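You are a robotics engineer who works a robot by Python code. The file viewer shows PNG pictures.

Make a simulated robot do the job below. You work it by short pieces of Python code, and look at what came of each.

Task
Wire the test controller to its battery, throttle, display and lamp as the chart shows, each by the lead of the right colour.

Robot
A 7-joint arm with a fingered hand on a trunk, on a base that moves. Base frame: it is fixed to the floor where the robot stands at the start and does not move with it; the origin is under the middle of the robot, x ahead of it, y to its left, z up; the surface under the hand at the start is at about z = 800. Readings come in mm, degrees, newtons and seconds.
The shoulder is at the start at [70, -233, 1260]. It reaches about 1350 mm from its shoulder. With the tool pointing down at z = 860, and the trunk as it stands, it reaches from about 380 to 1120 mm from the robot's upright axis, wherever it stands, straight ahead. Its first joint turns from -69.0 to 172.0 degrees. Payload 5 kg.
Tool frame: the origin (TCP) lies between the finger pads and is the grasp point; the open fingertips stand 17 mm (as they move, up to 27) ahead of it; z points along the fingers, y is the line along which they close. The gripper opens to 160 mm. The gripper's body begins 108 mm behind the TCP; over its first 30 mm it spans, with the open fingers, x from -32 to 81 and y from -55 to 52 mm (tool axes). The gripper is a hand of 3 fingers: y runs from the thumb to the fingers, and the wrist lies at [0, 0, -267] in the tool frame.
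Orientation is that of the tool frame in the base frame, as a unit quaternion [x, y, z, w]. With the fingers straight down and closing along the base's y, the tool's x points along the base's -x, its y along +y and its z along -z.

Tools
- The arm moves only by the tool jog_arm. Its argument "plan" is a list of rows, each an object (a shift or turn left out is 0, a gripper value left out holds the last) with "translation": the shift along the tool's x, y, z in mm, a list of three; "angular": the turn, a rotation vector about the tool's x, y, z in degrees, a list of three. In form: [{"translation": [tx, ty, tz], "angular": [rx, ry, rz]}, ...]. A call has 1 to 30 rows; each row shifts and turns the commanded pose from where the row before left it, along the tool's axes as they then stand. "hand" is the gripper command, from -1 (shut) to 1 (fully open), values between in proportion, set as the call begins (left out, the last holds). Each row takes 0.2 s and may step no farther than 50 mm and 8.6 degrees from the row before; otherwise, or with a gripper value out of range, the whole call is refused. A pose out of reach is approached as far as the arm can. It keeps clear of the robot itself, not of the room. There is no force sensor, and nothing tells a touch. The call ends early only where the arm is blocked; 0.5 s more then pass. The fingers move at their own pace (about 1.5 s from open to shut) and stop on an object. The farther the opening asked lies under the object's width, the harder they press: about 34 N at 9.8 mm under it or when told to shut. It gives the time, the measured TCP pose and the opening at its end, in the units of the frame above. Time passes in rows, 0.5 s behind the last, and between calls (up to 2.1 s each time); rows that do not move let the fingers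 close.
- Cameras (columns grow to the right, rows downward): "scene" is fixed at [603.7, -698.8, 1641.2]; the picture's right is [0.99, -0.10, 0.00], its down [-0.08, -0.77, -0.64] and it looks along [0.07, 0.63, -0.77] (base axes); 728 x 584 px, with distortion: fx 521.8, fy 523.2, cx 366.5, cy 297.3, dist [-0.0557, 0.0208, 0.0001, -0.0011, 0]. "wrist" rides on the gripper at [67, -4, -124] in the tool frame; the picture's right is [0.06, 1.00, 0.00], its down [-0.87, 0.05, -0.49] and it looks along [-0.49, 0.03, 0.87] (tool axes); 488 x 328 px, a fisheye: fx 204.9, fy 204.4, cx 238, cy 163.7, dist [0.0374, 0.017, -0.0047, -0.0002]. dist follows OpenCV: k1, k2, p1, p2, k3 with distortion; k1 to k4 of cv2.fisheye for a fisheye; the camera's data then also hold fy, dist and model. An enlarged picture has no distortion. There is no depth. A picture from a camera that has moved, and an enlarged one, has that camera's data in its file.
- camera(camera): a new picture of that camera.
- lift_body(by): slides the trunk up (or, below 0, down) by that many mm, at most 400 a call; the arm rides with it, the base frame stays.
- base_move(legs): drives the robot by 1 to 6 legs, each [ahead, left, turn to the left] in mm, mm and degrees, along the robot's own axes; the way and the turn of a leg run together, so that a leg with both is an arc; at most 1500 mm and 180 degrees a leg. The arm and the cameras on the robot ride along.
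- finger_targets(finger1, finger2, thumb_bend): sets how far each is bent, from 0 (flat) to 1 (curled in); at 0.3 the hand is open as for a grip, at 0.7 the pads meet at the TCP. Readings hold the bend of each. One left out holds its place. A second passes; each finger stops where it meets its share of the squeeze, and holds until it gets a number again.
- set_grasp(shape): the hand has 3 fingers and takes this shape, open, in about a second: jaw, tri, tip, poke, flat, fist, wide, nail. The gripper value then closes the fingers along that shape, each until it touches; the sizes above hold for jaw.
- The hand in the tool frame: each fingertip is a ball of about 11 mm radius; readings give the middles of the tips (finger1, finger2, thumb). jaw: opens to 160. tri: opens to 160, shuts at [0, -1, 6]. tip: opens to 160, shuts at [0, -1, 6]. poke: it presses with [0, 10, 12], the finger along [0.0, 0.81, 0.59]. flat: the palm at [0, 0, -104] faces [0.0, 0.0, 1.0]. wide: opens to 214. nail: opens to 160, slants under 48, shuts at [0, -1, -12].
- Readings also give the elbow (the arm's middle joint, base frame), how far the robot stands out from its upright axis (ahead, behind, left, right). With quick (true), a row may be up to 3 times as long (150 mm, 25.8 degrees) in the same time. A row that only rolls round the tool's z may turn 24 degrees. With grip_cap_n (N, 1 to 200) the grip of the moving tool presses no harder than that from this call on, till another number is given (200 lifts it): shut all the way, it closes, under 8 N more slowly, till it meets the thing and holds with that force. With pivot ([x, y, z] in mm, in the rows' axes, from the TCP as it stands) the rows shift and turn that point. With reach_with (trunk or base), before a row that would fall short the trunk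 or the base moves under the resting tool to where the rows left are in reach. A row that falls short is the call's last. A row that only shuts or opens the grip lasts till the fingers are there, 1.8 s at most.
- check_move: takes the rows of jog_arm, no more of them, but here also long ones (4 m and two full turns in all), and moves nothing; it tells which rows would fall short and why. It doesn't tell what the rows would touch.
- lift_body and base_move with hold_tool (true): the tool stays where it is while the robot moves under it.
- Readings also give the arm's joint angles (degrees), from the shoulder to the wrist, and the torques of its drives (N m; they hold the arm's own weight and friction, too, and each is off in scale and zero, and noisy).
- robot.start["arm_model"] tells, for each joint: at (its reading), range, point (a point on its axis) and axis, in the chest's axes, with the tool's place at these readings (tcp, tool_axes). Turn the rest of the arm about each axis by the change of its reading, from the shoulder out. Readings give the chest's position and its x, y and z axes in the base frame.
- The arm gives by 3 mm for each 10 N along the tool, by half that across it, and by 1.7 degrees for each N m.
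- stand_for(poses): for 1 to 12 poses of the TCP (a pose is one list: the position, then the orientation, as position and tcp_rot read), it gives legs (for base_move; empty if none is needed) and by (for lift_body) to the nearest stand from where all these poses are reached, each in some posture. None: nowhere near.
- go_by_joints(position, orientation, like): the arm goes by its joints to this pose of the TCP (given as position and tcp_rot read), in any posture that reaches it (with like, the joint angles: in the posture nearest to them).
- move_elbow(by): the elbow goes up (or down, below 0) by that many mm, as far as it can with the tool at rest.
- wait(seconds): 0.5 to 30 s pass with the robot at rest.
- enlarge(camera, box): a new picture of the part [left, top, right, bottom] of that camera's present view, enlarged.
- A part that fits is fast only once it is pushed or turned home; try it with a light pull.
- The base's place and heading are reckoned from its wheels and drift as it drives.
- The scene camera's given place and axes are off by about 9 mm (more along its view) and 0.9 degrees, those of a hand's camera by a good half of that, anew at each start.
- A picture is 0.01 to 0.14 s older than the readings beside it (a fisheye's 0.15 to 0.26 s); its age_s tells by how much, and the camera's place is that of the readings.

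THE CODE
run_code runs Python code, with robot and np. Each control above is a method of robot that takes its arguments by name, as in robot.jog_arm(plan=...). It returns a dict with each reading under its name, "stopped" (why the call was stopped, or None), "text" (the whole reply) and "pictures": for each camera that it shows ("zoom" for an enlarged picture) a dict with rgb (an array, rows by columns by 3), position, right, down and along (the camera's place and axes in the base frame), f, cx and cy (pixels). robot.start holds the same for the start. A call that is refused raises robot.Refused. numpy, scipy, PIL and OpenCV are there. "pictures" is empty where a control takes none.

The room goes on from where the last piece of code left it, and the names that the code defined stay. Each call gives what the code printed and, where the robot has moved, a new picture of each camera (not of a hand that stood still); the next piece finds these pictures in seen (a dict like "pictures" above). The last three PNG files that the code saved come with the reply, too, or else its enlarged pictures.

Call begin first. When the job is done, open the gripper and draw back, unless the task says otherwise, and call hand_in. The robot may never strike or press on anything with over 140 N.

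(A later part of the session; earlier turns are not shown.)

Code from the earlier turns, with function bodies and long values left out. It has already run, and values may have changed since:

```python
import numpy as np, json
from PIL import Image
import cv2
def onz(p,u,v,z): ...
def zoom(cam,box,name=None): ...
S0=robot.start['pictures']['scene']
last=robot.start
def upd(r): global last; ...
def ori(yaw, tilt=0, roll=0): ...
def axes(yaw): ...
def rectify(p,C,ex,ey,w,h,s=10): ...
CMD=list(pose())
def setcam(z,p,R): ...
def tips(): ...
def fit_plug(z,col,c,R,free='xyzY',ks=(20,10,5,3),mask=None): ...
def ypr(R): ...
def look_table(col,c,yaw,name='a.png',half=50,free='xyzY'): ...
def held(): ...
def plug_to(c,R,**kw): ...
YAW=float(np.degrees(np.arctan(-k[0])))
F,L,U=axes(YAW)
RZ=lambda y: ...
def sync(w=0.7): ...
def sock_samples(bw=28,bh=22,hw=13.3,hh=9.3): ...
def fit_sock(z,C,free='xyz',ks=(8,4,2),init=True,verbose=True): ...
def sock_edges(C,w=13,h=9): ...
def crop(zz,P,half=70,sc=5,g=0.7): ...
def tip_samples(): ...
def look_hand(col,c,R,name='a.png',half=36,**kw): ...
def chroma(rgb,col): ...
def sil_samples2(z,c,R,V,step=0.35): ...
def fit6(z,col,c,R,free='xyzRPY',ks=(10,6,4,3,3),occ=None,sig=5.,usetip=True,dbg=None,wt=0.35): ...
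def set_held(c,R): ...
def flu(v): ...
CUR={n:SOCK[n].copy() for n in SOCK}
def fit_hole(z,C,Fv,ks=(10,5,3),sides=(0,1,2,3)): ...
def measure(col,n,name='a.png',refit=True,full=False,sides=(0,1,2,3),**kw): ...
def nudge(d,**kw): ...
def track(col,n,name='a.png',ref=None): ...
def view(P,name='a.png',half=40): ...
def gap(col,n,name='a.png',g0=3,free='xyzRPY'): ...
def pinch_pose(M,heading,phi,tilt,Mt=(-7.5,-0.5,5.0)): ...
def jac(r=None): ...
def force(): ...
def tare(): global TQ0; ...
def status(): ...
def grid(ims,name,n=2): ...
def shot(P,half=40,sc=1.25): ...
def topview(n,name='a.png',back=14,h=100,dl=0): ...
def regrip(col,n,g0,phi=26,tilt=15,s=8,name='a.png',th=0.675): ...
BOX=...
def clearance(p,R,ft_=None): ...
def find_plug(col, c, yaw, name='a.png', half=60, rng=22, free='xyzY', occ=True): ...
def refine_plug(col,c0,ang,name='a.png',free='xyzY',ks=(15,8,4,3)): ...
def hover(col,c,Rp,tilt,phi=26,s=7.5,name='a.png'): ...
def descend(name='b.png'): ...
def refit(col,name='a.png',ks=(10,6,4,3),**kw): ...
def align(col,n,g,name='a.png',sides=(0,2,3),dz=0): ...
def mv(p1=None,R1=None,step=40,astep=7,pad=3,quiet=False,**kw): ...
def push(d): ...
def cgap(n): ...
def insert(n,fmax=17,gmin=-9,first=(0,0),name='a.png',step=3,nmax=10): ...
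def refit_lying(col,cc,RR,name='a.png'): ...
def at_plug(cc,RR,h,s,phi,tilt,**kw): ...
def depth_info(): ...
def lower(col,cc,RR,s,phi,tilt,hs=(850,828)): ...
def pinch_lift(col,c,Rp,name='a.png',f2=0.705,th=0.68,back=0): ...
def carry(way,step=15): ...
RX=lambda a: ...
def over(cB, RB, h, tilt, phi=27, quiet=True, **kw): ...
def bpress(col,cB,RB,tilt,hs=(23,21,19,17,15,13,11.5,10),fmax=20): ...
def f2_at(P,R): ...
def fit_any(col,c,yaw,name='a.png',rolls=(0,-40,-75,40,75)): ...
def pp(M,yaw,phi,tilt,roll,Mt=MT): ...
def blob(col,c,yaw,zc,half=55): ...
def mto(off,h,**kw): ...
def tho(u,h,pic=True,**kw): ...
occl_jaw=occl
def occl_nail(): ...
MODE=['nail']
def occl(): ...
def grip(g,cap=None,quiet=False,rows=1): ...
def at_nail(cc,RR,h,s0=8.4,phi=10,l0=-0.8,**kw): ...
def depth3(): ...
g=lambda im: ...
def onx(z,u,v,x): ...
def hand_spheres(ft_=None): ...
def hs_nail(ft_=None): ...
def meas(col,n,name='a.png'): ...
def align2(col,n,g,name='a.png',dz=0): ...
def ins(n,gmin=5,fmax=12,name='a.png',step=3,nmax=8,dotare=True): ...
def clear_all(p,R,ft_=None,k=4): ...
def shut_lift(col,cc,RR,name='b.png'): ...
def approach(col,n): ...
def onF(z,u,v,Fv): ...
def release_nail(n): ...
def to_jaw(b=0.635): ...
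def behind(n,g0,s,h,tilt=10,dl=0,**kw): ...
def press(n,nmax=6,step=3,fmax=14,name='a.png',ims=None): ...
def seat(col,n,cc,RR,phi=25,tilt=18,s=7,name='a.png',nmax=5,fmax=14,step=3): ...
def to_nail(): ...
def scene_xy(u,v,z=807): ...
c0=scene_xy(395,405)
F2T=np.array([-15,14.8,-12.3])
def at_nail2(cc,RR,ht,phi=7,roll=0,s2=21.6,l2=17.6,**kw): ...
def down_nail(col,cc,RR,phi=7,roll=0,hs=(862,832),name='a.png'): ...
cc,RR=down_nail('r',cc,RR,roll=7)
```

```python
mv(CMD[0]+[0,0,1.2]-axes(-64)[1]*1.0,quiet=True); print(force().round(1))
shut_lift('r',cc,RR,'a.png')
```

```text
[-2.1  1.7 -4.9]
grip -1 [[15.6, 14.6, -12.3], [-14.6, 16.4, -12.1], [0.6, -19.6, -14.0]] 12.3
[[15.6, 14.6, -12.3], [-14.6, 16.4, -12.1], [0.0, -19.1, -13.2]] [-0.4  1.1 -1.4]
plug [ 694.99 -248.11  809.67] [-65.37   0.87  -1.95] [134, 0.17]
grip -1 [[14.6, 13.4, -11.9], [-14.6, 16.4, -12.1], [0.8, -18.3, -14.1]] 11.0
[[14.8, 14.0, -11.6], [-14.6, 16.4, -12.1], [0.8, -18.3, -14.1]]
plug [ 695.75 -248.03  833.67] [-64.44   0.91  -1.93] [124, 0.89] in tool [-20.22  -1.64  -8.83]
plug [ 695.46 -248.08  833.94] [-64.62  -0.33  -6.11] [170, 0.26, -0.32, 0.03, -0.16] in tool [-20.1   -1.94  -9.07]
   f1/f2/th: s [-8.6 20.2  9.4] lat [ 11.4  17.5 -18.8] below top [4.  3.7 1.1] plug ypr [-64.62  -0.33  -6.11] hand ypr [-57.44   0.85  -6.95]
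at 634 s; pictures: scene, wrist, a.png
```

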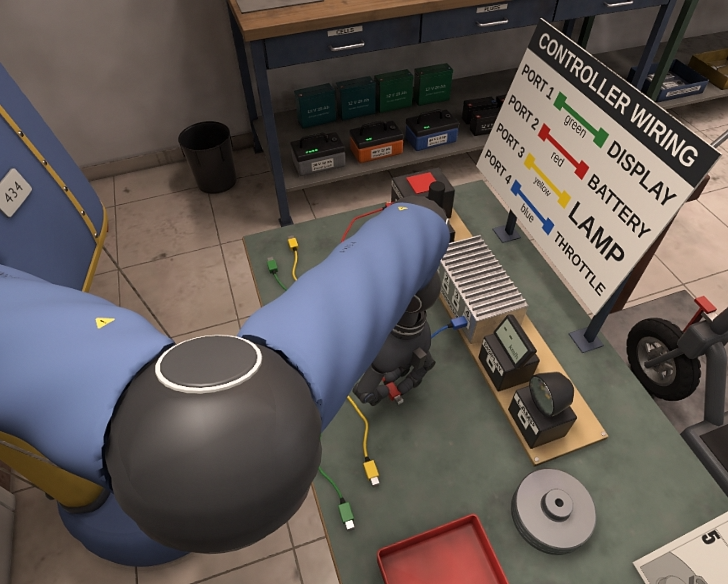

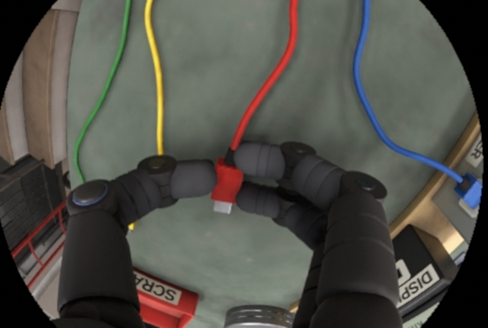

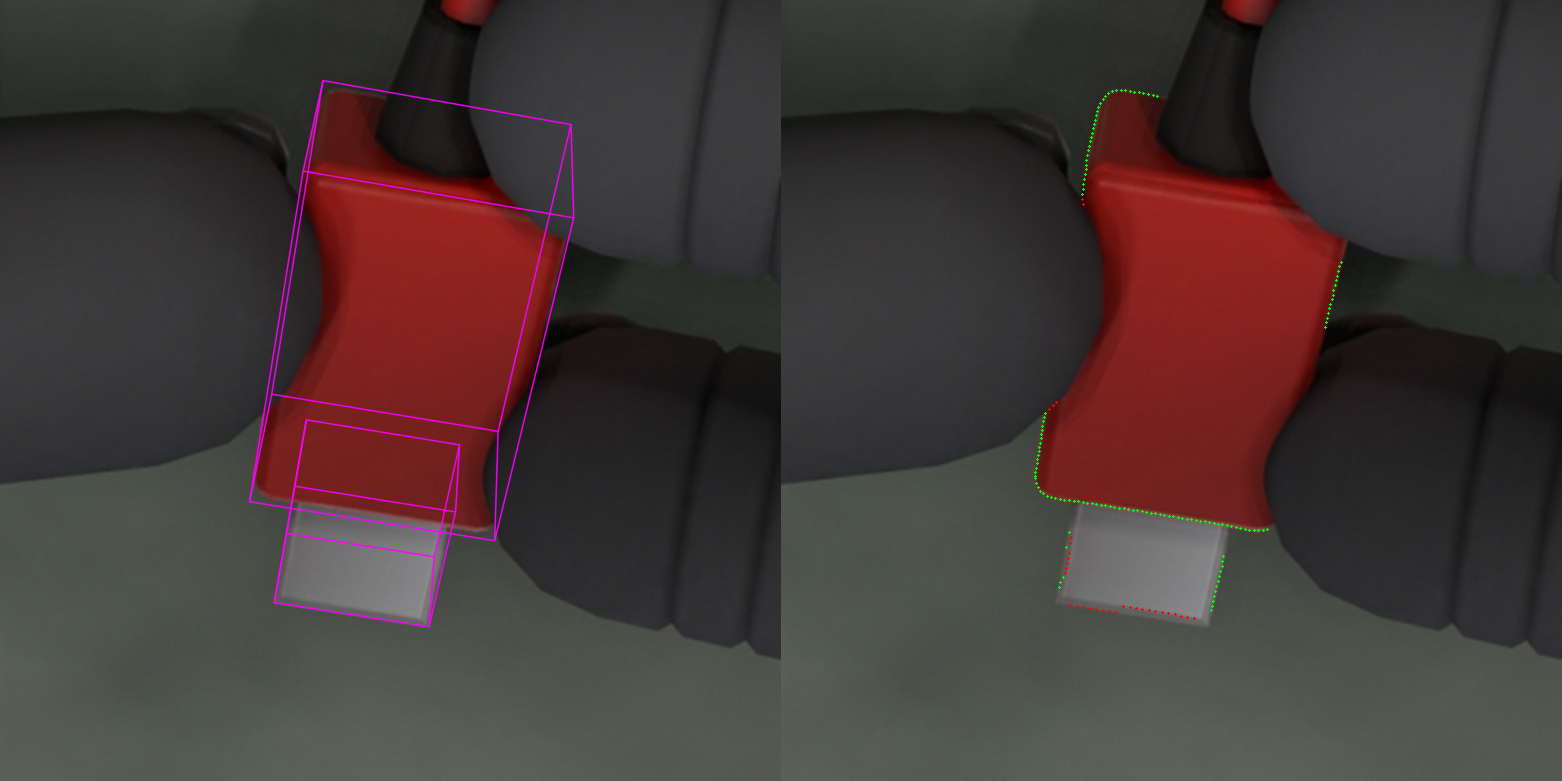

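```python
cH,RH=held()
carry([(cH+[0,0,25],-64),(np.array([705,-215,875.]),-45),(np.array([718,-150,880.]),-22),(np.array([738,-70,875.]),0),(np.array([752,-10,845.]),13)],step=14)
refit('r','a.png'); depth3()
```

```text
at [752. -10. 845.] [106.2, 16.7, -121.4, 102.2, -62.0, 9.5, 62.7] err [ 1.25  1.29 -1.75] [[-14.6, 16.4, -12.1], [0.8, -18.3, -14.1]]
plug [752.1   -9.96 845.  ] [13.02  0.    0.  ] [125, 0.18] in tool [-20.21  -1.94  -9.07]
plug [752.19  -9.95 845.04] [12.97 -1.04 -0.16] [170, 0.27, 0.06, 0.08, 0.21] in tool [-20.3   -1.96  -9.11]
   f1/f2/th: s [-8.8 20.1  9.3] lat [ 11.4  17.5 -18.8] below top [3.3 3.5 0.8] plug ypr [12.97 -1.04 -0.16] hand ypr [20.26  0.41 -0.84]
at 642 s; pictures: scene, wrist, a.png
```

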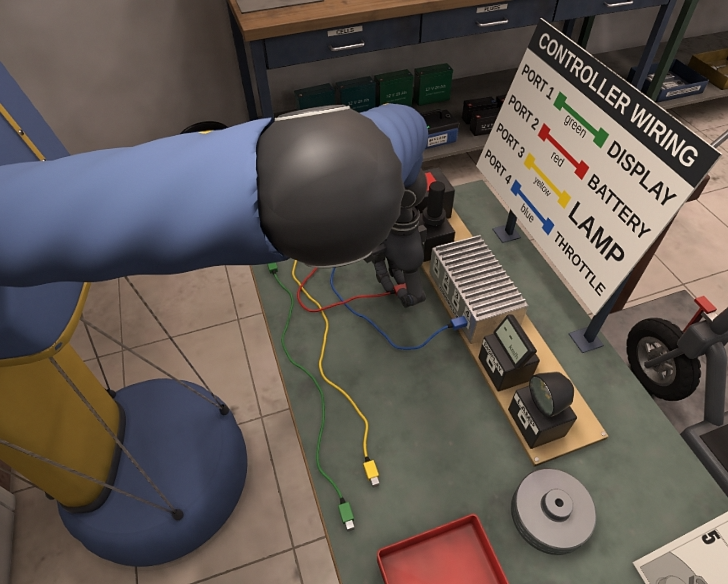

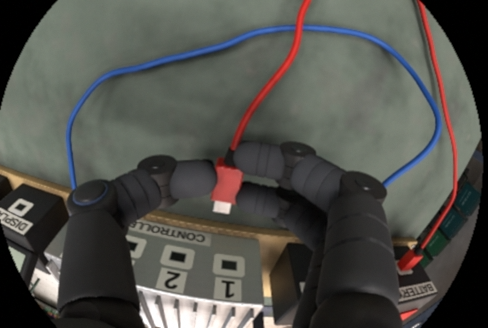

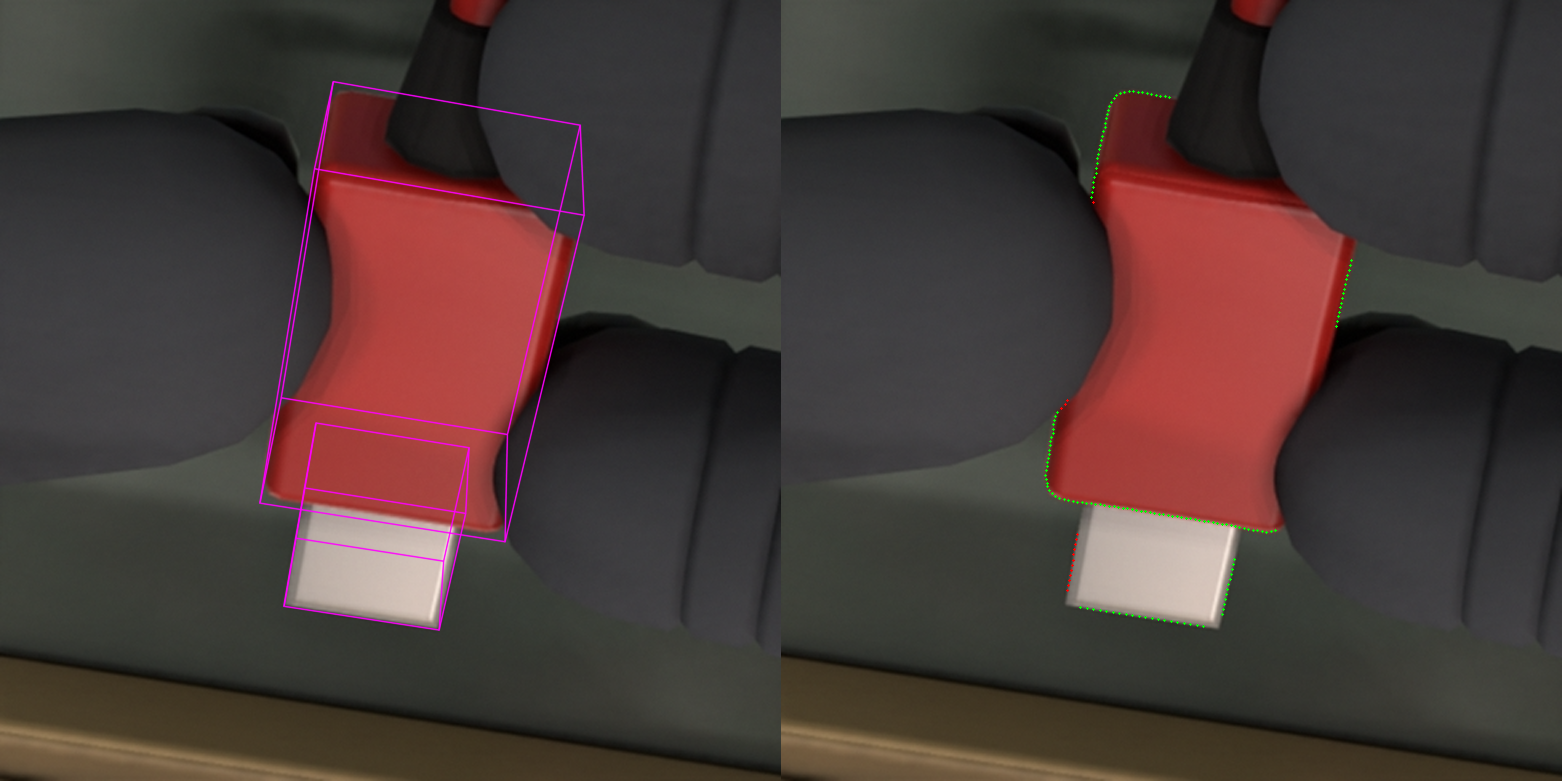

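```python
def setdown(z0=812):
    cH,RH=held(); hd=ypr(RH)[0]
    carry([(np.r_[cH[:2],z0],hd)],step=10); tare()
    for i in range(8):
        mv(CMD[0]-[0,0,1.0],quiet=True); fo=force()
        if fo[2]<-2.5: break
    print(held()[0],fo.round(1)); mv(CMD[0]+[0,0,0.7],quiet=True)
    c=held(); grip(-0.6,rows=3); mv(CMD[0]+[0,0,30],step=8,quiet=True)
    return c
cR,RRr=setdown()
cR,RRr=refit_lying('r',cR,RRr,'b.png')
def overview(x=640,y=-50,zz=1080,name='a.png',yaw=YAW,box=(40,0,440,240)):
    mv(np.array([x,y,zz]),ori(yaw,0),quiet=True)
    w=setcam(robot.camera(camera='wrist')['pictures']['wrist'],*CMD)
    im=rectify(w,np.array([680,-90,803.]),np.array([0,-1.,0]),np.array([-1.,0,0]),800,520,1.6)
    Image.fromarray((255*(im/255.)**0.8).astype(np.uint8)).save(name); return w
mv(CMD[0]+[-20,0,120],quiet=True)
w=overview(740,-70,1080)
```

```text
at [752.19  -9.95 812.  ] [103.7, 16.5, -122.0, 101.0, -61.2, 8.2, 61.9] err [ 0.51  0.8  -0.17] [[-14.6, 16.4, -12.1], [0.8, -18.3, -14.1]]
[752.19  -9.95 808.  ] [-0.1  0.4 -4.8]
grip -0.6 [[14.2, 26.6, -12.4], [-14.6, 26.8, -11.6], [0.0, -28.0, -13.5]] 32.0
plug [752.47  -9.16 809.3 ] [13.19  0.64 -0.02] [248, 0.16]
at 655 s; pictures: scene, wrist, b.png, a.png
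```

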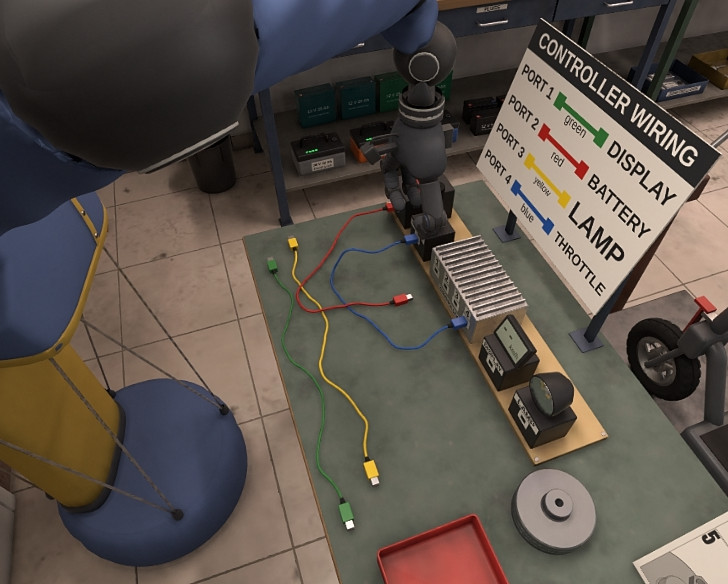

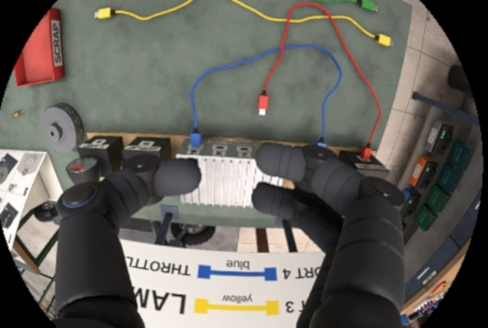

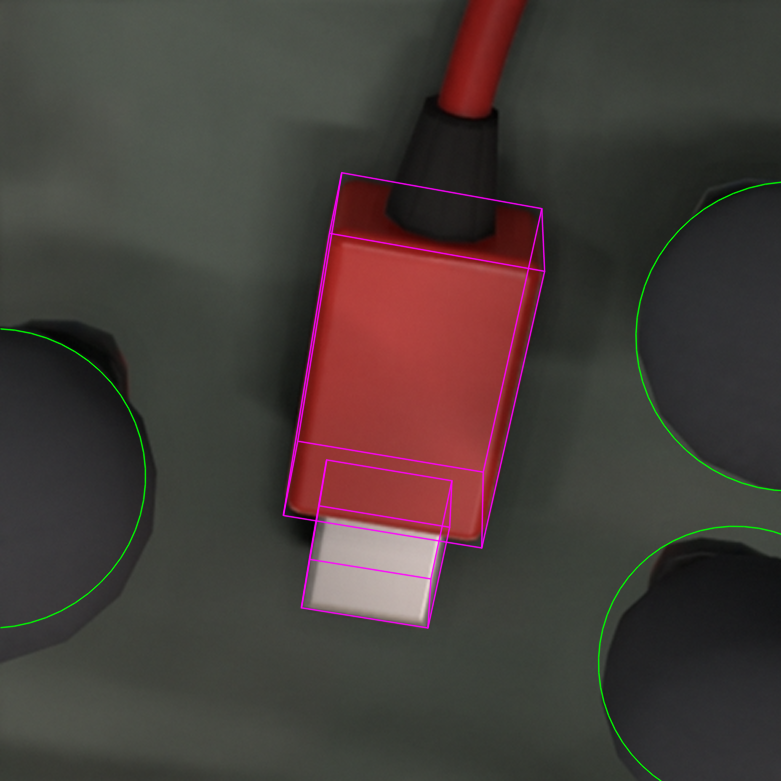

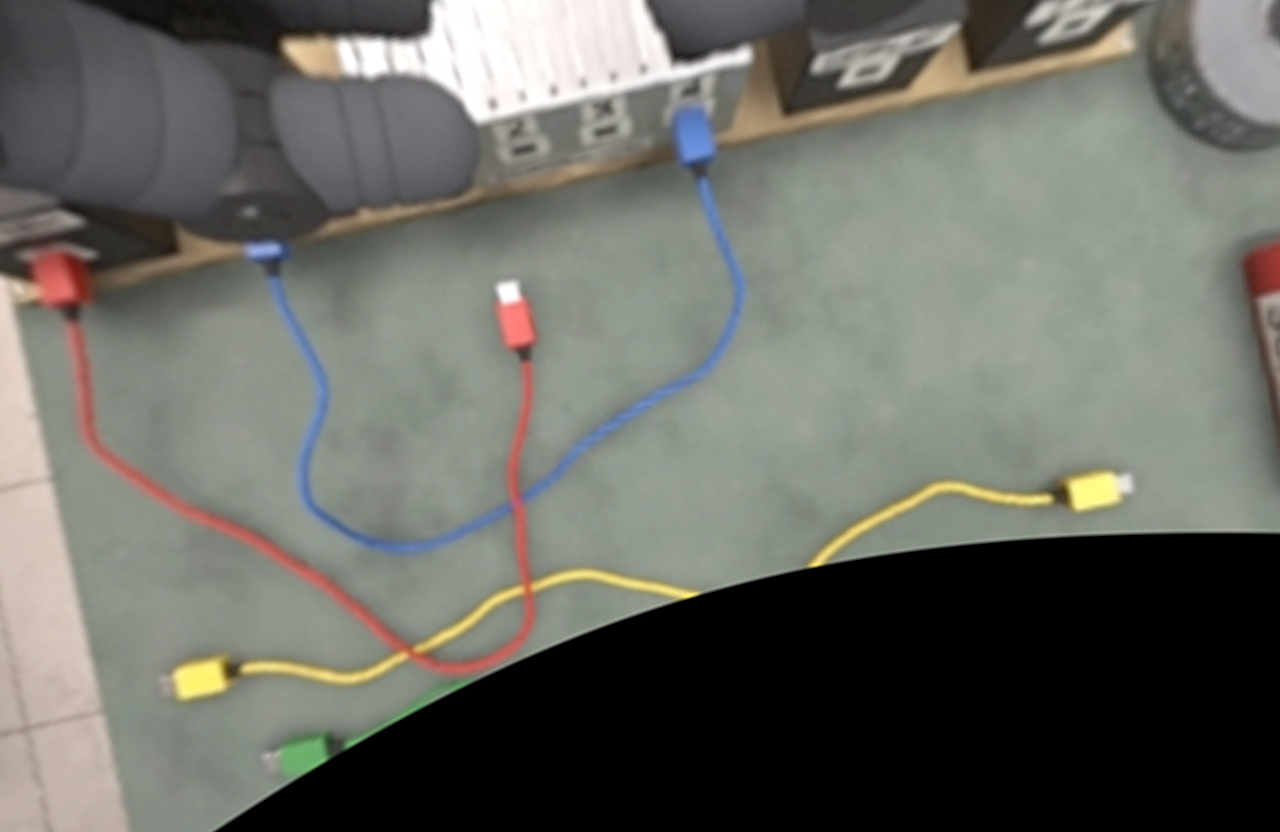

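```python
def occl_jaw3():
    p,R=CMD; t=np.array(last['fingertips']); o=[]
    for i,sg in enumerate([1,1]):
        o+=[(p+R.apply(t[i]+[-1.5,0.5,0]),11.5),(p+R.apply(t[i]+[-1.5,sg*8,-6]),12.)]
    o+=[(p+R.apply(t[2]+[-1.5,0,0]),11.5),(p+R.apply(t[2]+[-2,-5,-7]),12.5),(p+R.apply(t[2]+[-2,-10,-14]),13.5)]
    return o
def occl(): return {'nail':occl_nail,'jaw':occl_jaw,'jaw3':occl_jaw3}[MODE[0]]()
def to_jaw3():
    upd(robot.set_grasp(shape='jaw')); MODE[0]='jaw3'; grip(-0.55,cap=14,quiet=True); F2T[:]=[-15,15,6.0]
def to_nail():
    upd(robot.set_grasp(shape='nail')); MODE[0]='nail'; grip(-0.55,cap=14,quiet=True); F2T[:]=[-15,14.8,-12.3]
mv(np.array([725,-15,960.]),ori(20,0),quiet=True)
to_jaw3()
def down_nail(col,cc,RR,phi=7,roll=0,hs=(862,832),name='a.png'):
    kw=dict(phi=phi,roll=roll); d=0 if MODE[0]=='nail' else 3
    for h in hs:
        at_nail2(cc,RR,h,step=12 if h<840 else 25,astep=6,**kw); cc,RR=refit_lying(col,cc,RR,None)
    grip(-0.67,quiet=True)
    at_nail2(cc,RR,820+d,step=5,**kw); cc,RR=refit_lying(col,cc,RR,None)
    at_nail2(cc,RR,815.5+d,step=4,**kw); cc,RR=refit_lying(col,cc,RR,None)
    tare()
    for h in np.arange(814,804,-1.0)+d:
        at_nail2(cc,RR,h,**kw); fo=force()
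        print(h,last['position'][2],fo.round(1))
        if fo[2]<-3: break
    mv(CMD[0]+[0,0,0.7],quiet=True)
    cc,RR=refit_lying(col,cc,RR,name)
    t=RR.inv().apply(tips()-cc); print('tips s',(t[:,0]+28).round(1),'lat',t[:,1].round(1),'below top',(6.5-t[:,2]).round(1))
    return cc,RR
cc,RR=down_nail('r',cR,RRr,roll=3)
```

```text
plug [750.88  -8.85 808.6 ] [13.67  0.5  -0.09] [248, 0.18]
plug [751.49  -8.3  808.62] [13.55  1.53 -0.12] [249, 0.14]
plug [751.11  -7.68 808.51] [13.44  1.47 -0.1 ] [248, 0.12]
plug [751.64  -8.58 808.59] [13.29  1.24 -0.19] [249, 0.12]
817.0 824.2 [ 0.1 -0.3  1.2]
816.0 823.6 [-0.4  0.2  0.3]
815.0 823.2 [-0.   0.2  1.5]
814.0 820.6 [-0.1 -0.2  1.8]
813.0 820.0 [ 0.5  0.1 -0.7]
812.0 820.2 [ 0.8  0.7 -2.3]
811.0 819.7 [ 1.   0.8 -3.6]
plug [751.74  -9.05 807.66] [13.13  1.13 -0.32] [249, 0.12]
tips s [-9.7 20.2 11.9] lat [ 22.2  26.7 -24.3] below top [ 3.4  3.  -0.4]
at 673 s; pictures: scene, wrist, a.png
```

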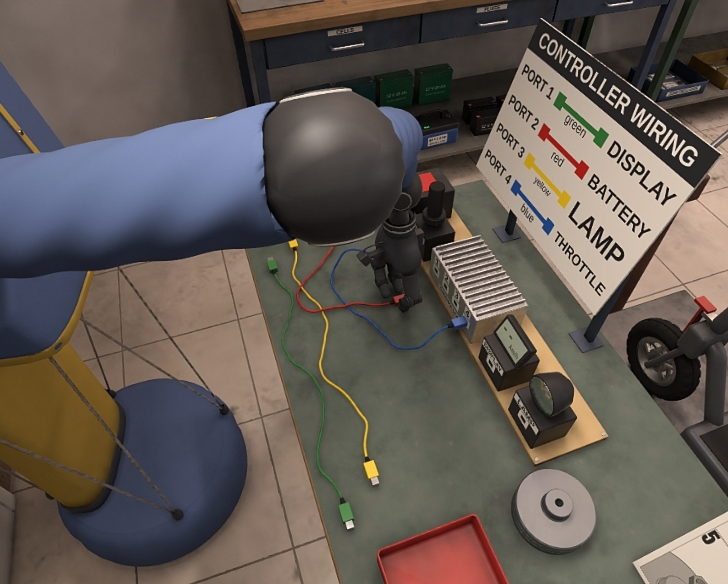

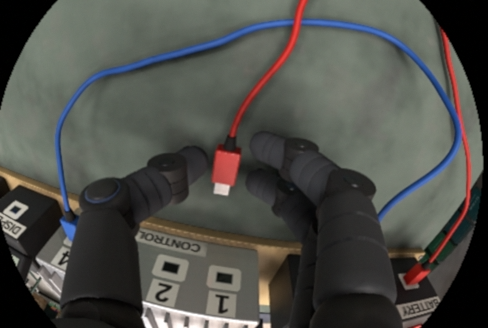

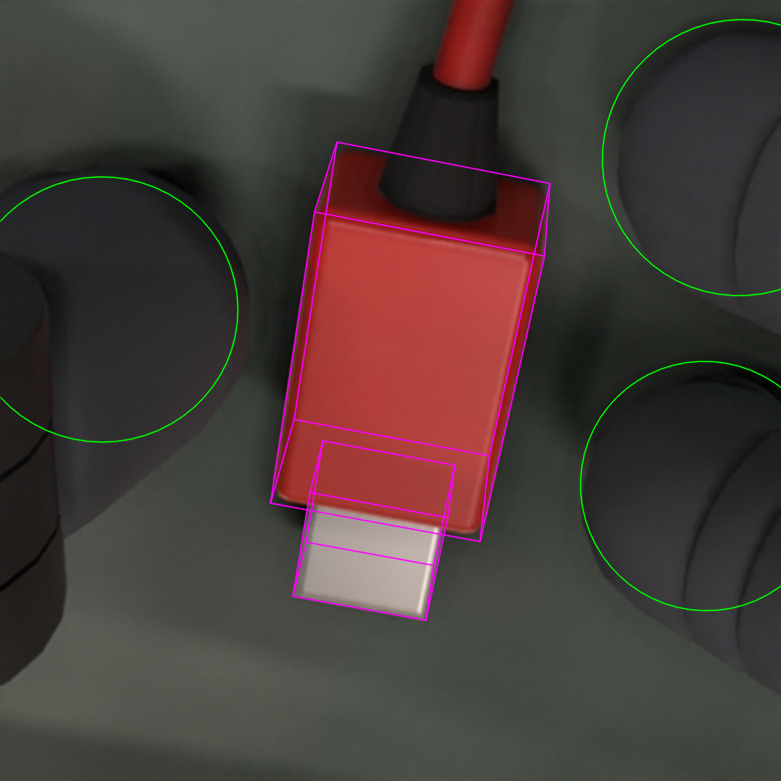

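```python
shut_lift('r',cc,RR,'a.png')
Z1=setcam(zoom('wrist',[70,100,230,260],None),*CMD); Z2=setcam(zoom('wrist',[220,100,380,260],None),*CMD)
Image.fromarray(cv2.resize(np.hstack([g(Z1['rgb']),g(Z2['rgb'])]),None,fx=1.5,fy=1.5,interpolation=cv2.INTER_CUBIC)).save('b.png')
```

```text
grip -1 [[15.4, 16.0, 7.3], [-15.2, 18.3, 6.3], [0.5, -16.9, 5.1]] 9.8
[[15.4, 16.0, 7.3], [-15.2, 18.3, 6.3], [-0.1, -16.4, 4.9]] [-0.2 -0.6 -1.4]
plug [751.23  -5.96 807.71] [12.05  1.61 -0.44] [134, 0.14]
grip -1 [[14.9, 15.7, 6.3], [-15.2, 18.3, 6.3], [-0.1, -16.4, 4.9]] 9.3
[[14.9, 15.7, 6.3], [-15.2, 18.3, 6.3], [-0.1, -15.1, 5.4]]
plug [751.27  -5.24 831.71] [12.43  1.62 -0.43] [123, 0.39] in tool [-20.05   0.23  10.73]
plug [751.33  -5.45 832.  ] [12.15  0.01 -3.01] [164, 0.2, 0.06, 0.01, 0.2] in tool [-20.02  -0.    10.45]
   f1/f2/th: s [-8.8 20.6 10.4] lat [ 10.6  17.4 -17.8] below top [2.4 2.4 1.5] plug ypr [12.15  0.01 -3.01] hand ypr [20.28  0.37 -2.98]
at 679 s; pictures: scene, wrist, a.png, b.png
```

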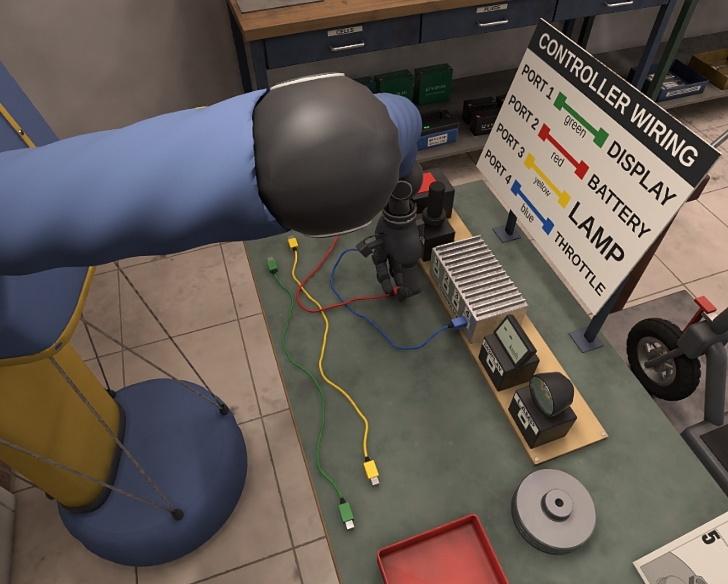

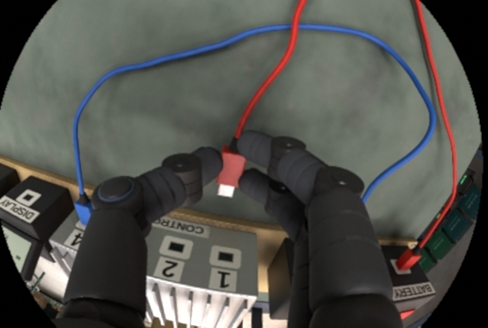

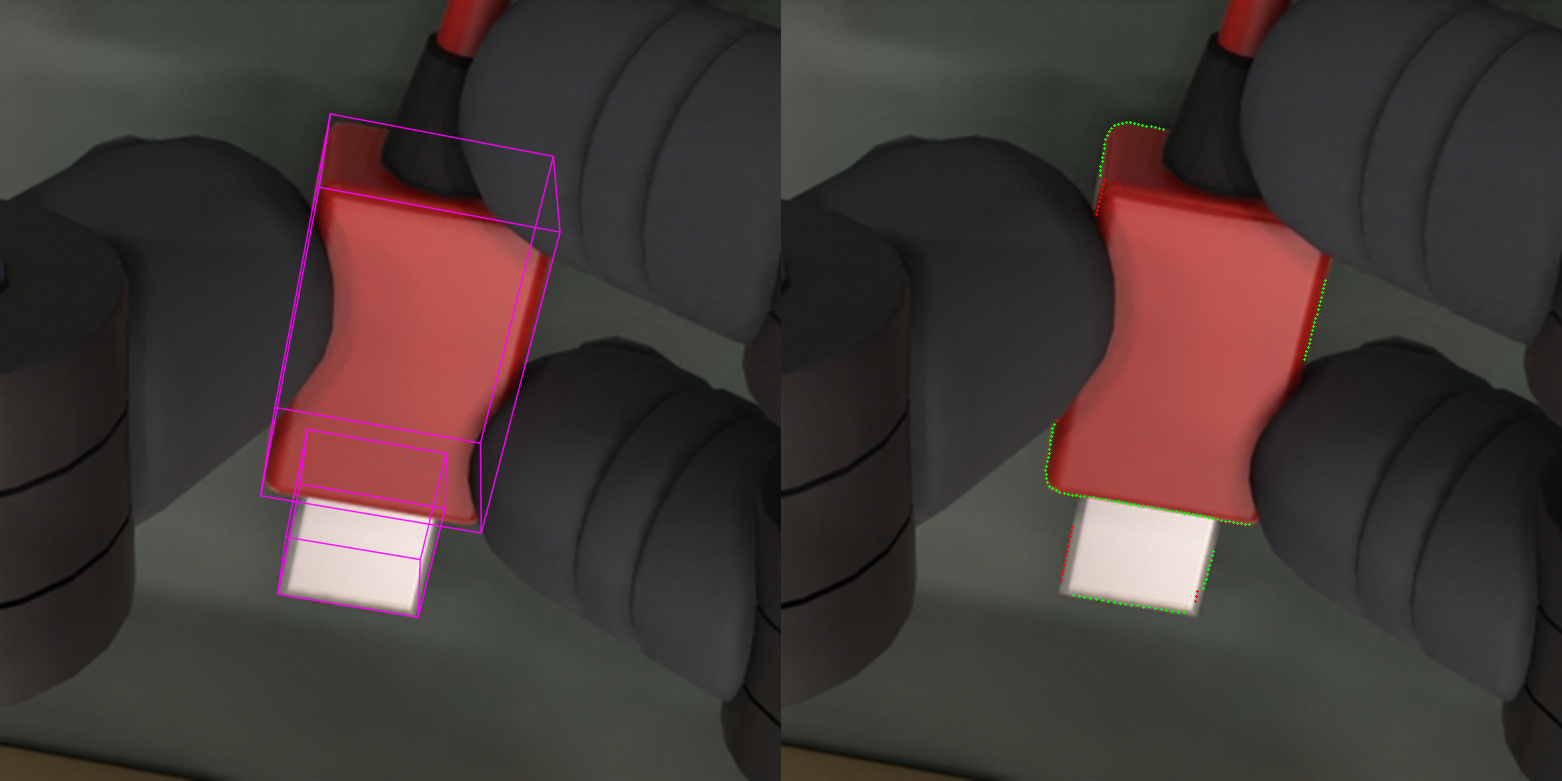

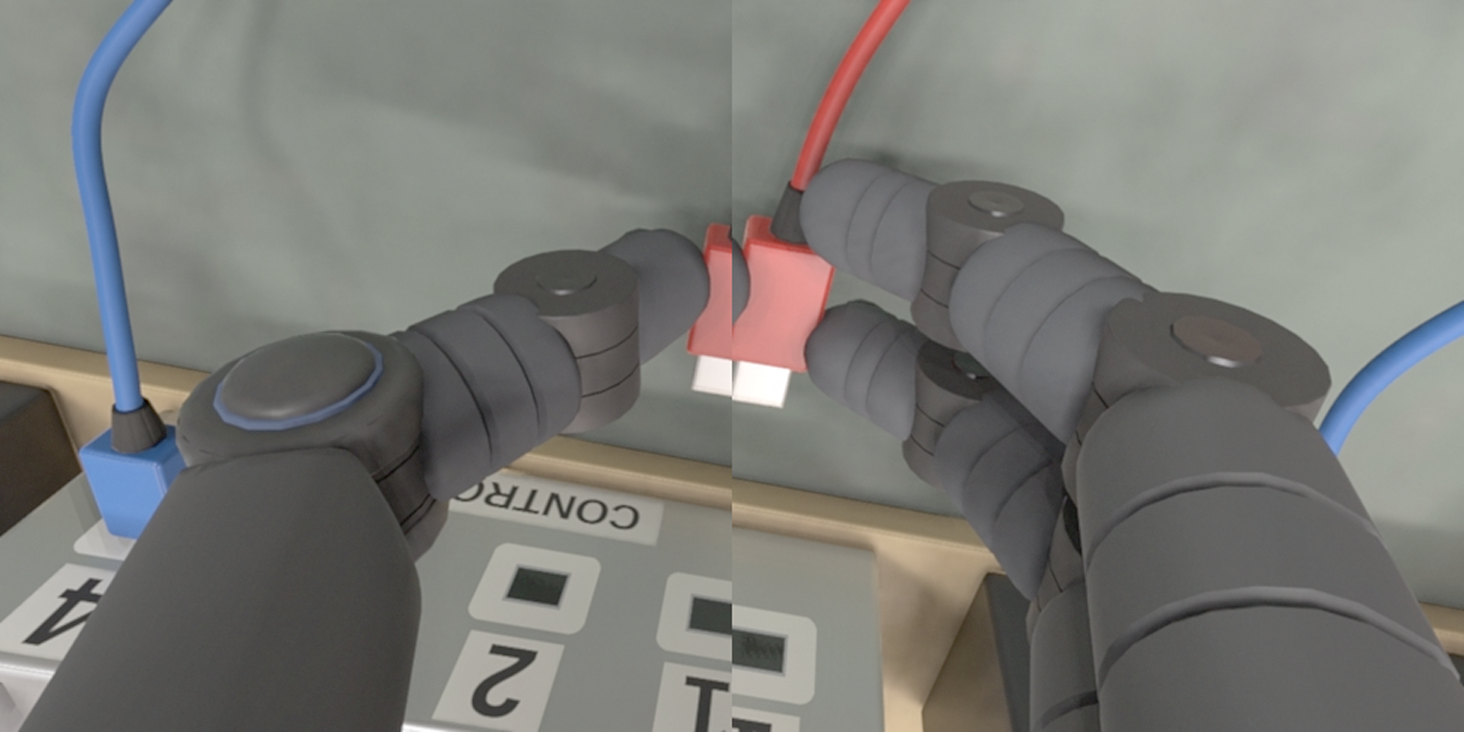

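```python
for x in (13,14,15): print('th j1',onx(Z1,567/1.5,281/1.5,x),'rims',onx(Z1,495/1.5,288/1.5,x-1),onx(Z1,637/1.5,282/1.5,x-1),'j2',onx(Z1,300/1.5,380/1.5,x+4))
for w in (13,14): print('f1 j1',onx(Z2,263/1.5,204/1.5,15+w),'rims',onx(Z2,196/1.5,205/1.5,14+w),onx(Z2,331/1.5,218/1.5,14+w),'f2 j1',onx(Z2,240/1.5,366/1.5,-15+w),'f1 j2',onx(Z2,486/1.5,340/1.5,15+w+1))
print(last['fingertips'])
```

```text
th j1 [ 13.  -27.1 -20.7] rims [ 12.  -38.8 -22.7] [ 12.  -15.6 -18. ] j2 [ 17.  -50.9 -55.6]
th j1 [ 14.  -26.6 -22.5] rims [ 13.  -38.1 -24.4] [ 13.  -15.3 -19.7] j2 [ 18.  -50.  -56.8]
th j1 [ 15.  -26.1 -24.2] rims [ 14.  -37.4 -26. ] [ 14.  -15.  -21.5] j2 [ 19. -49. -58.]
f1 j1 [ 28.   33.9 -17.2] rims [ 27.   23.9 -16.8] [ 27.   44.2 -18.7] f2 j1 [ -2.   35.7 -17.3] f1 j2 [ 29.   50.1 -54.2]
f1 j1 [ 29.   33.2 -19.6] rims [ 28.   23.4 -19.2] [ 28.   43.2 -21. ] f2 j1 [ -1.   35.2 -18.7] f1 j2 [ 30.   49.  -55.8]
[[14.9, 15.7, 6.3], [-15.2, 18.3, 6.3], [-0.1, -15.1, 5.4]]
at 679 s; pictures: none, as the robot has not moved
```

```python
def hs_jaw(ft_=None):
    t=np.array(ft_ if ft_ is not None else last['fingertips']); S=[]
    T=t[2]; dy=T[1]+15.1; j1=np.array([0,-27+dy,-21.]); j2=np.array([0,-50+dy*0.6,-56.]); j3=np.array([0,-35,-115.])
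    S+=[(T,12),((T+j1)/2,13),(j1,14),((j1+j2)/2,14.5),(j2+[7,0,0],13.5),(j2-[7,0,0],13.5),((j2+j3)/2,17)]
    for G in t[:2]:
        if G[1]>100: S+=[(G,12),(G+[0,-18,-22],14),(G+[0,-42,-48],15)]; continue
        dy=G[1]-17; j1=np.array([G[0],34.5+dy,-18.]); j2=np.array([G[0],50+dy*0.6,-55.])
        S+=[(G,11.3),((G+j1)/2,12),(j1,13.5),((j1+j2)/2,13.5),(j2,15),((j2+np.array([G[0],35,-115]))/2,15)]
    S+=[(np.array([0,y,-135.]),35) for y in (-22,0,22)]+[(np.array([70,0,-122.]),20)]
    return S
def add_plug_box(n):
    c=flu(CUR[n]); BOX.append(((c[0]-29,c[1]-9,c[2]-7),(c[0],c[1]+9,c[2]+6.5)))
for n in '4TB': add_plug_box(n)
P=F*764+L*(-186)+U*835
carry([(P,13)],step=8)
cR,RRr=setdown()
cR,RRr=refit_lying('r',cR,RRr,None)
mv(CMD[0]+[-30,0,70],quiet=True)
c0=np.array([517,185,807.])
mv(np.array([600,90,920.]),ori(60,0),quiet=True)
mv(np.array([c0[0]+3,c0[1]-20,905]),ori(105,0))
cc,RR=find_plug('y',c0-axes(100)[0]*14,100,'a.png')
```

```text
at [786.29  -6.65 835.  ] [107.4, 15.9, -122.8, 98.1, -60.3, 12.4, 59.4] err [ 1.1   1.37 -1.32] [[-14.3, 18.0, 6.6], [-0.1, -15.1, 5.4]]
at [786.29  -6.65 812.  ] [106.0, 15.5, -123.9, 97.5, -59.0, 11.3, 59.3] err [-0.5   0.47 -0.72] [[-14.3, 18.0, 6.6], [-0.1, -15.1, 5.4]]
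[786.29  -6.65 807.  ] [ 0.2 -0.7 -5.3]
grip -0.6 [[14.7, 24.7, 6.2], [-15.4, 24.9, 5.9], [0.1, -25.4, 4.1]] 31.5
plug [787.17  -7.66 809.52] [10.01  0.65  2.22] [249, 0.18]
cmd [520. 165. 905.] err [0.  0.  0.2] [-0.25  0.05  0.11] q [116.8, -0.9, -115.7, 118.7, -55.3, 11.7, 12.0]
coarse [518.09 193.84 806.7 ] 102.0 30.0 19.3
plug [518.06 193.88 806.7 ] 102.2 [249, 0.63] | free [518.17 193.2  808.27] [102.22   0.     0.  ] [248, 0.25]
at 699 s; pictures: scene, wrist, a.png
```

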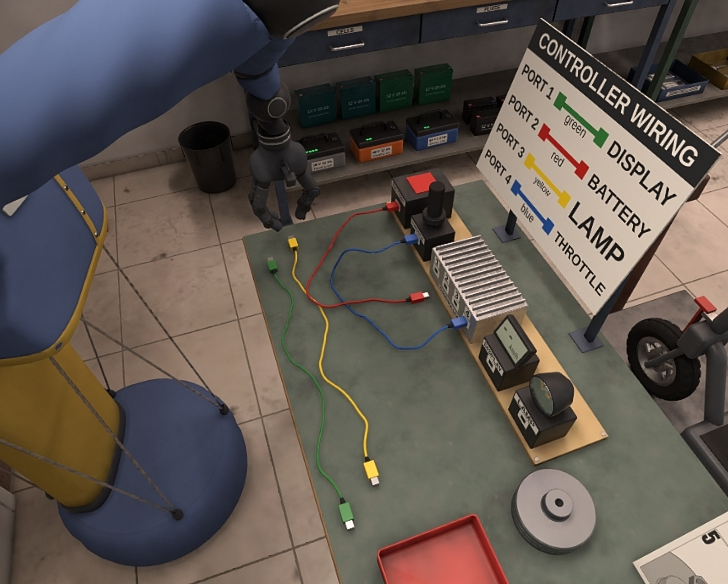

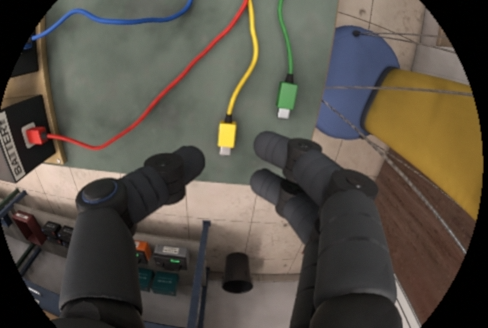

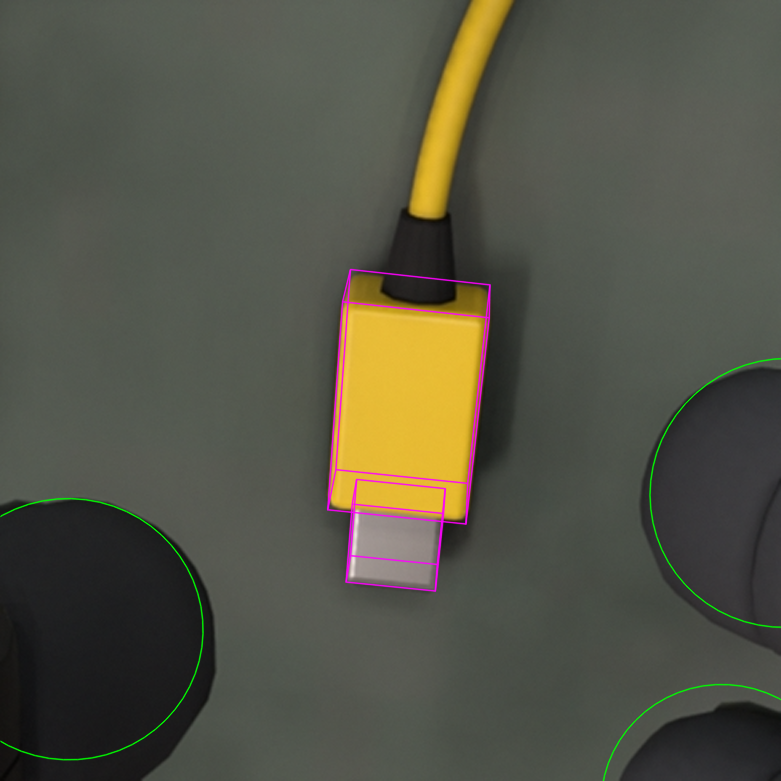

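```python
cc,RR=down_nail('y',cc,RR,roll=3)
```

```text
plug [518.03 192.67 808.79] [102.09   3.51   0.02] [248, 0.22]
plug [517.66 192.88 809.88] [101.92   2.27  -0.15] [249, 0.16]
plug [517.94 192.33 808.41] [101.77   2.    -0.14] [248, 0.12]
plug [518.01 191.74 808.58] [102.13   2.16  -0.05] [250, 0.13]
817.0 823.9 [0.4 0.1 2.2]
816.0 823.6 [-0.2 -0.   1.8]
815.0 821.7 [ 0.  -0.1  1.6]
814.0 819.6 [-0.6 -0.   3.4]
813.0 818.8 [-0.1 -0.1  1.5]
812.0 818.6 [-0.   0.6 -1.6]
811.0 818.4 [ 0.8  1.1 -5.2]
plug [518.66 191.43 807.9 ] [101.94   2.02  -0.42] [249, 0.15]
tips s [-9.5 21.2 12.5] lat [ 23.8  25.5 -23.7] below top [ 4.5  4.  -0.3]
at 712 s; pictures: scene, wrist, a.png
```

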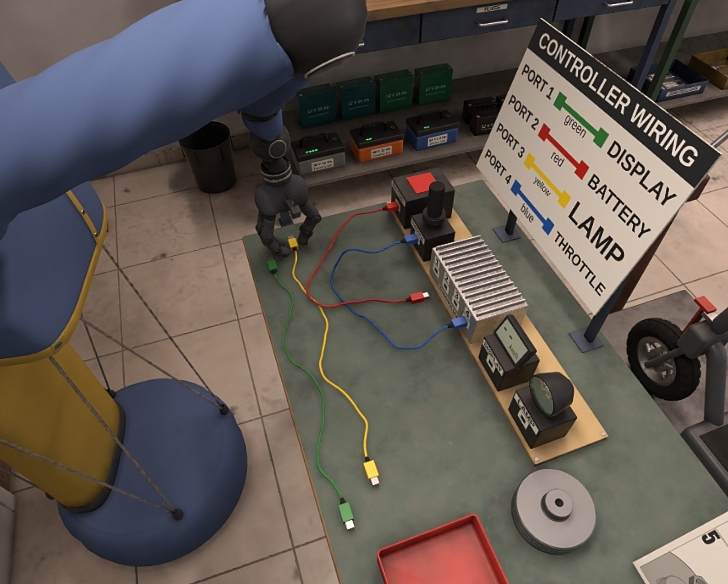

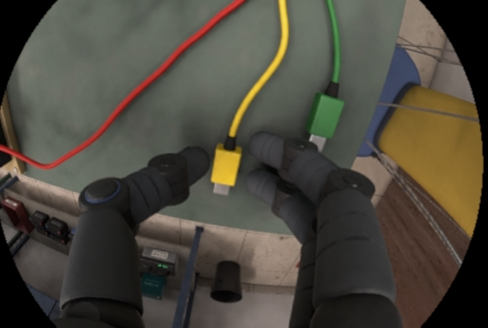

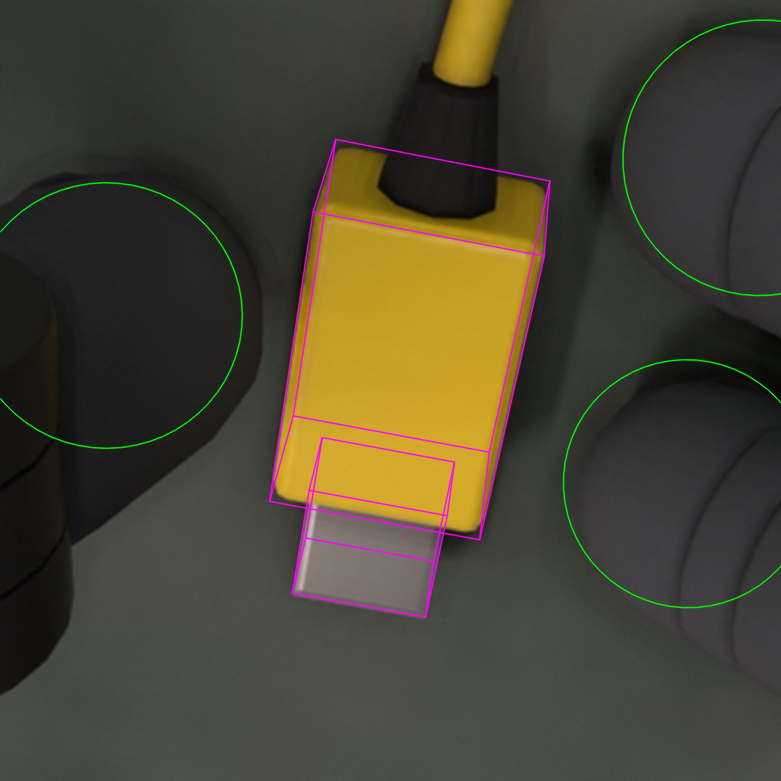

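```python
shut_lift('y',cc,RR,'a.png')
cH,RH=held()
carry([(np.array([500,185,870.]),98),(np.array([495,160,920.]),92)],step=10)
```

```text
grip -1 [[14.9, 16.3, 5.7], [-14.6, 17.9, 6.5], [0.3, -18.3, 4.7]] 13.2
[[14.9, 16.3, 5.7], [-14.6, 17.9, 6.5], [0.3, -18.3, 4.7]] [ 1.7 -0.1 -2.1]
plug [517.26 191.21 808.33] [98.98  1.93 -0.54] [149, 0.12]
grip -1 [[14.7, 15.0, 6.1], [-15.3, 16.7, 6.1], [-0.6, -16.6, 3.5]] 11.5
[[14.7, 15.0, 6.1], [-14.7, 16.3, 7.5], [-0.6, -16.6, 3.5]]
plug [516.39 190.87 832.33] [100.84   1.94  -0.47] [115, 0.2] in tool [-18.94  -1.24  10.2 ]
plug [517.03 191.38 832.  ] [99.08  0.55 -3.47] [158, 0.2, 0.04, 0.16, 0.08] in tool [-19.21  -1.99  10.56]
   f1/f2/th: s [-8.4 20.3 12.1] lat [ 10.8  17.2 -17.7] below top [ 2.4  3.4 -0.2] plug ypr [99.08  0.55 -3.47] hand ypr [109.12   0.37  -2.98]
at [495. 160. 920.] [118.7, 2.2, -113.9, 123.6, -55.5, 12.4, 16.7] err [-0.84 -1.57  1.59] [[-14.7, 16.3, 7.5], [-0.6, -16.6, 3.5]]
at 720 s; pictures: scene, wrist, a.png
```

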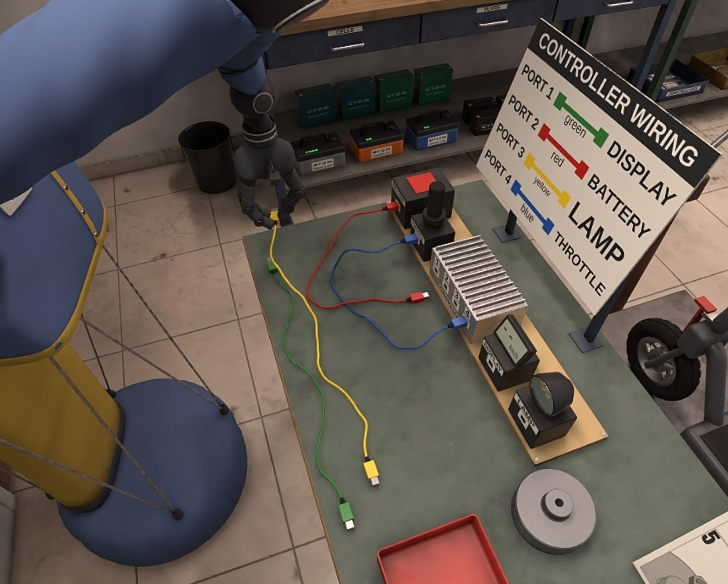

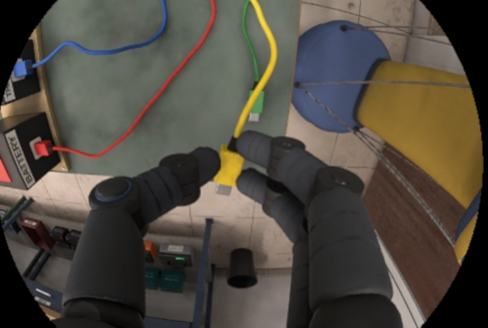

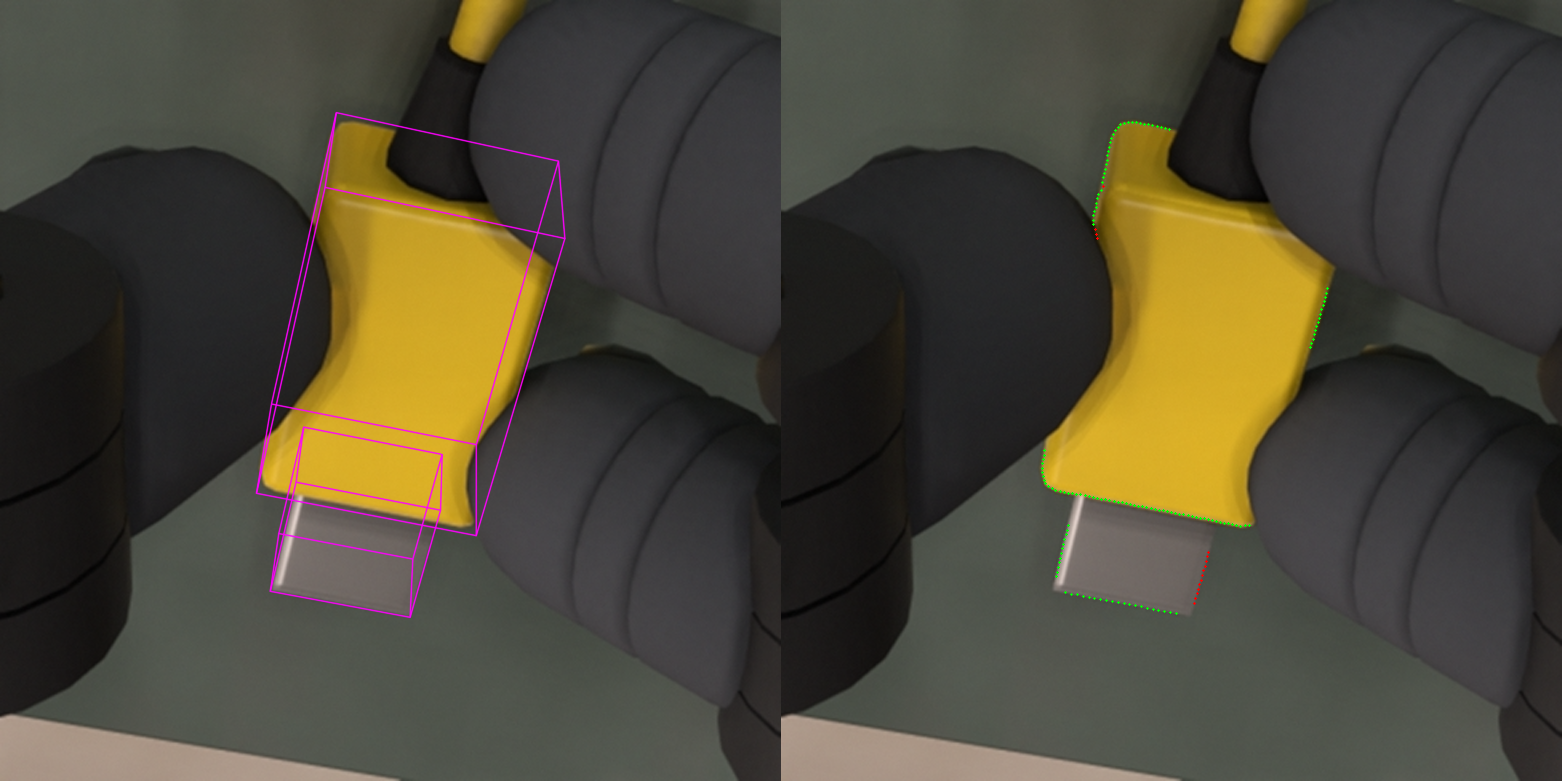

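```python
carry([(np.array([560,140,935.]),76),(np.array([650,85,940.]),56),(np.array([725,0,930.]),35),(np.array([772,-70,890.]),18),(CUR['3']-F*50,YAW)],step=14)
C=measure('y','3','a.png',refit=False,full=True)
refit('y','b.png'); depth3()
```

```text
at [788.56 -79.67 852.6 ] [110.0, 22.8, -124.5, 101.6, -59.6, 12.4, 53.0] err [-0.11  1.32 -1.71] [[-15.1, 16.6, 7.0], [0.1, -16.6, 4.1]]
sock [837.13 -69.15 853.88] [(29, -0.0), (29, -0.09), (41, 0.01), (41, 0.04), (15, 0.8), (15, 1.01), (23, 1.11), (23, 0.42)]
front-socket FLU [-49.69   0.85  -1.28] nose [-36.69   0.85  -1.28] ypr [0. 0. 0.]
plug [788.71 -79.46 852.6 ] [13.16  0.    0.  ] [118, 0.25] in tool [-19.43  -1.87  10.57]
plug [788.79 -79.53 852.62] [12.91 -0.67 -0.68] [161, 0.32, 0.06, 0.16, 0.25] in tool [-19.48  -1.96  10.54]
   f1/f2/th: s [-8.7 20.4 11.4] lat [ 10.5  17.4 -18. ] below top [1.9 2.6 0.4] plug ypr [12.91 -0.67 -0.68] hand ypr [23.21 -0.78  0.35]
at 730 s; pictures: scene, wrist, a.png, b.png
```

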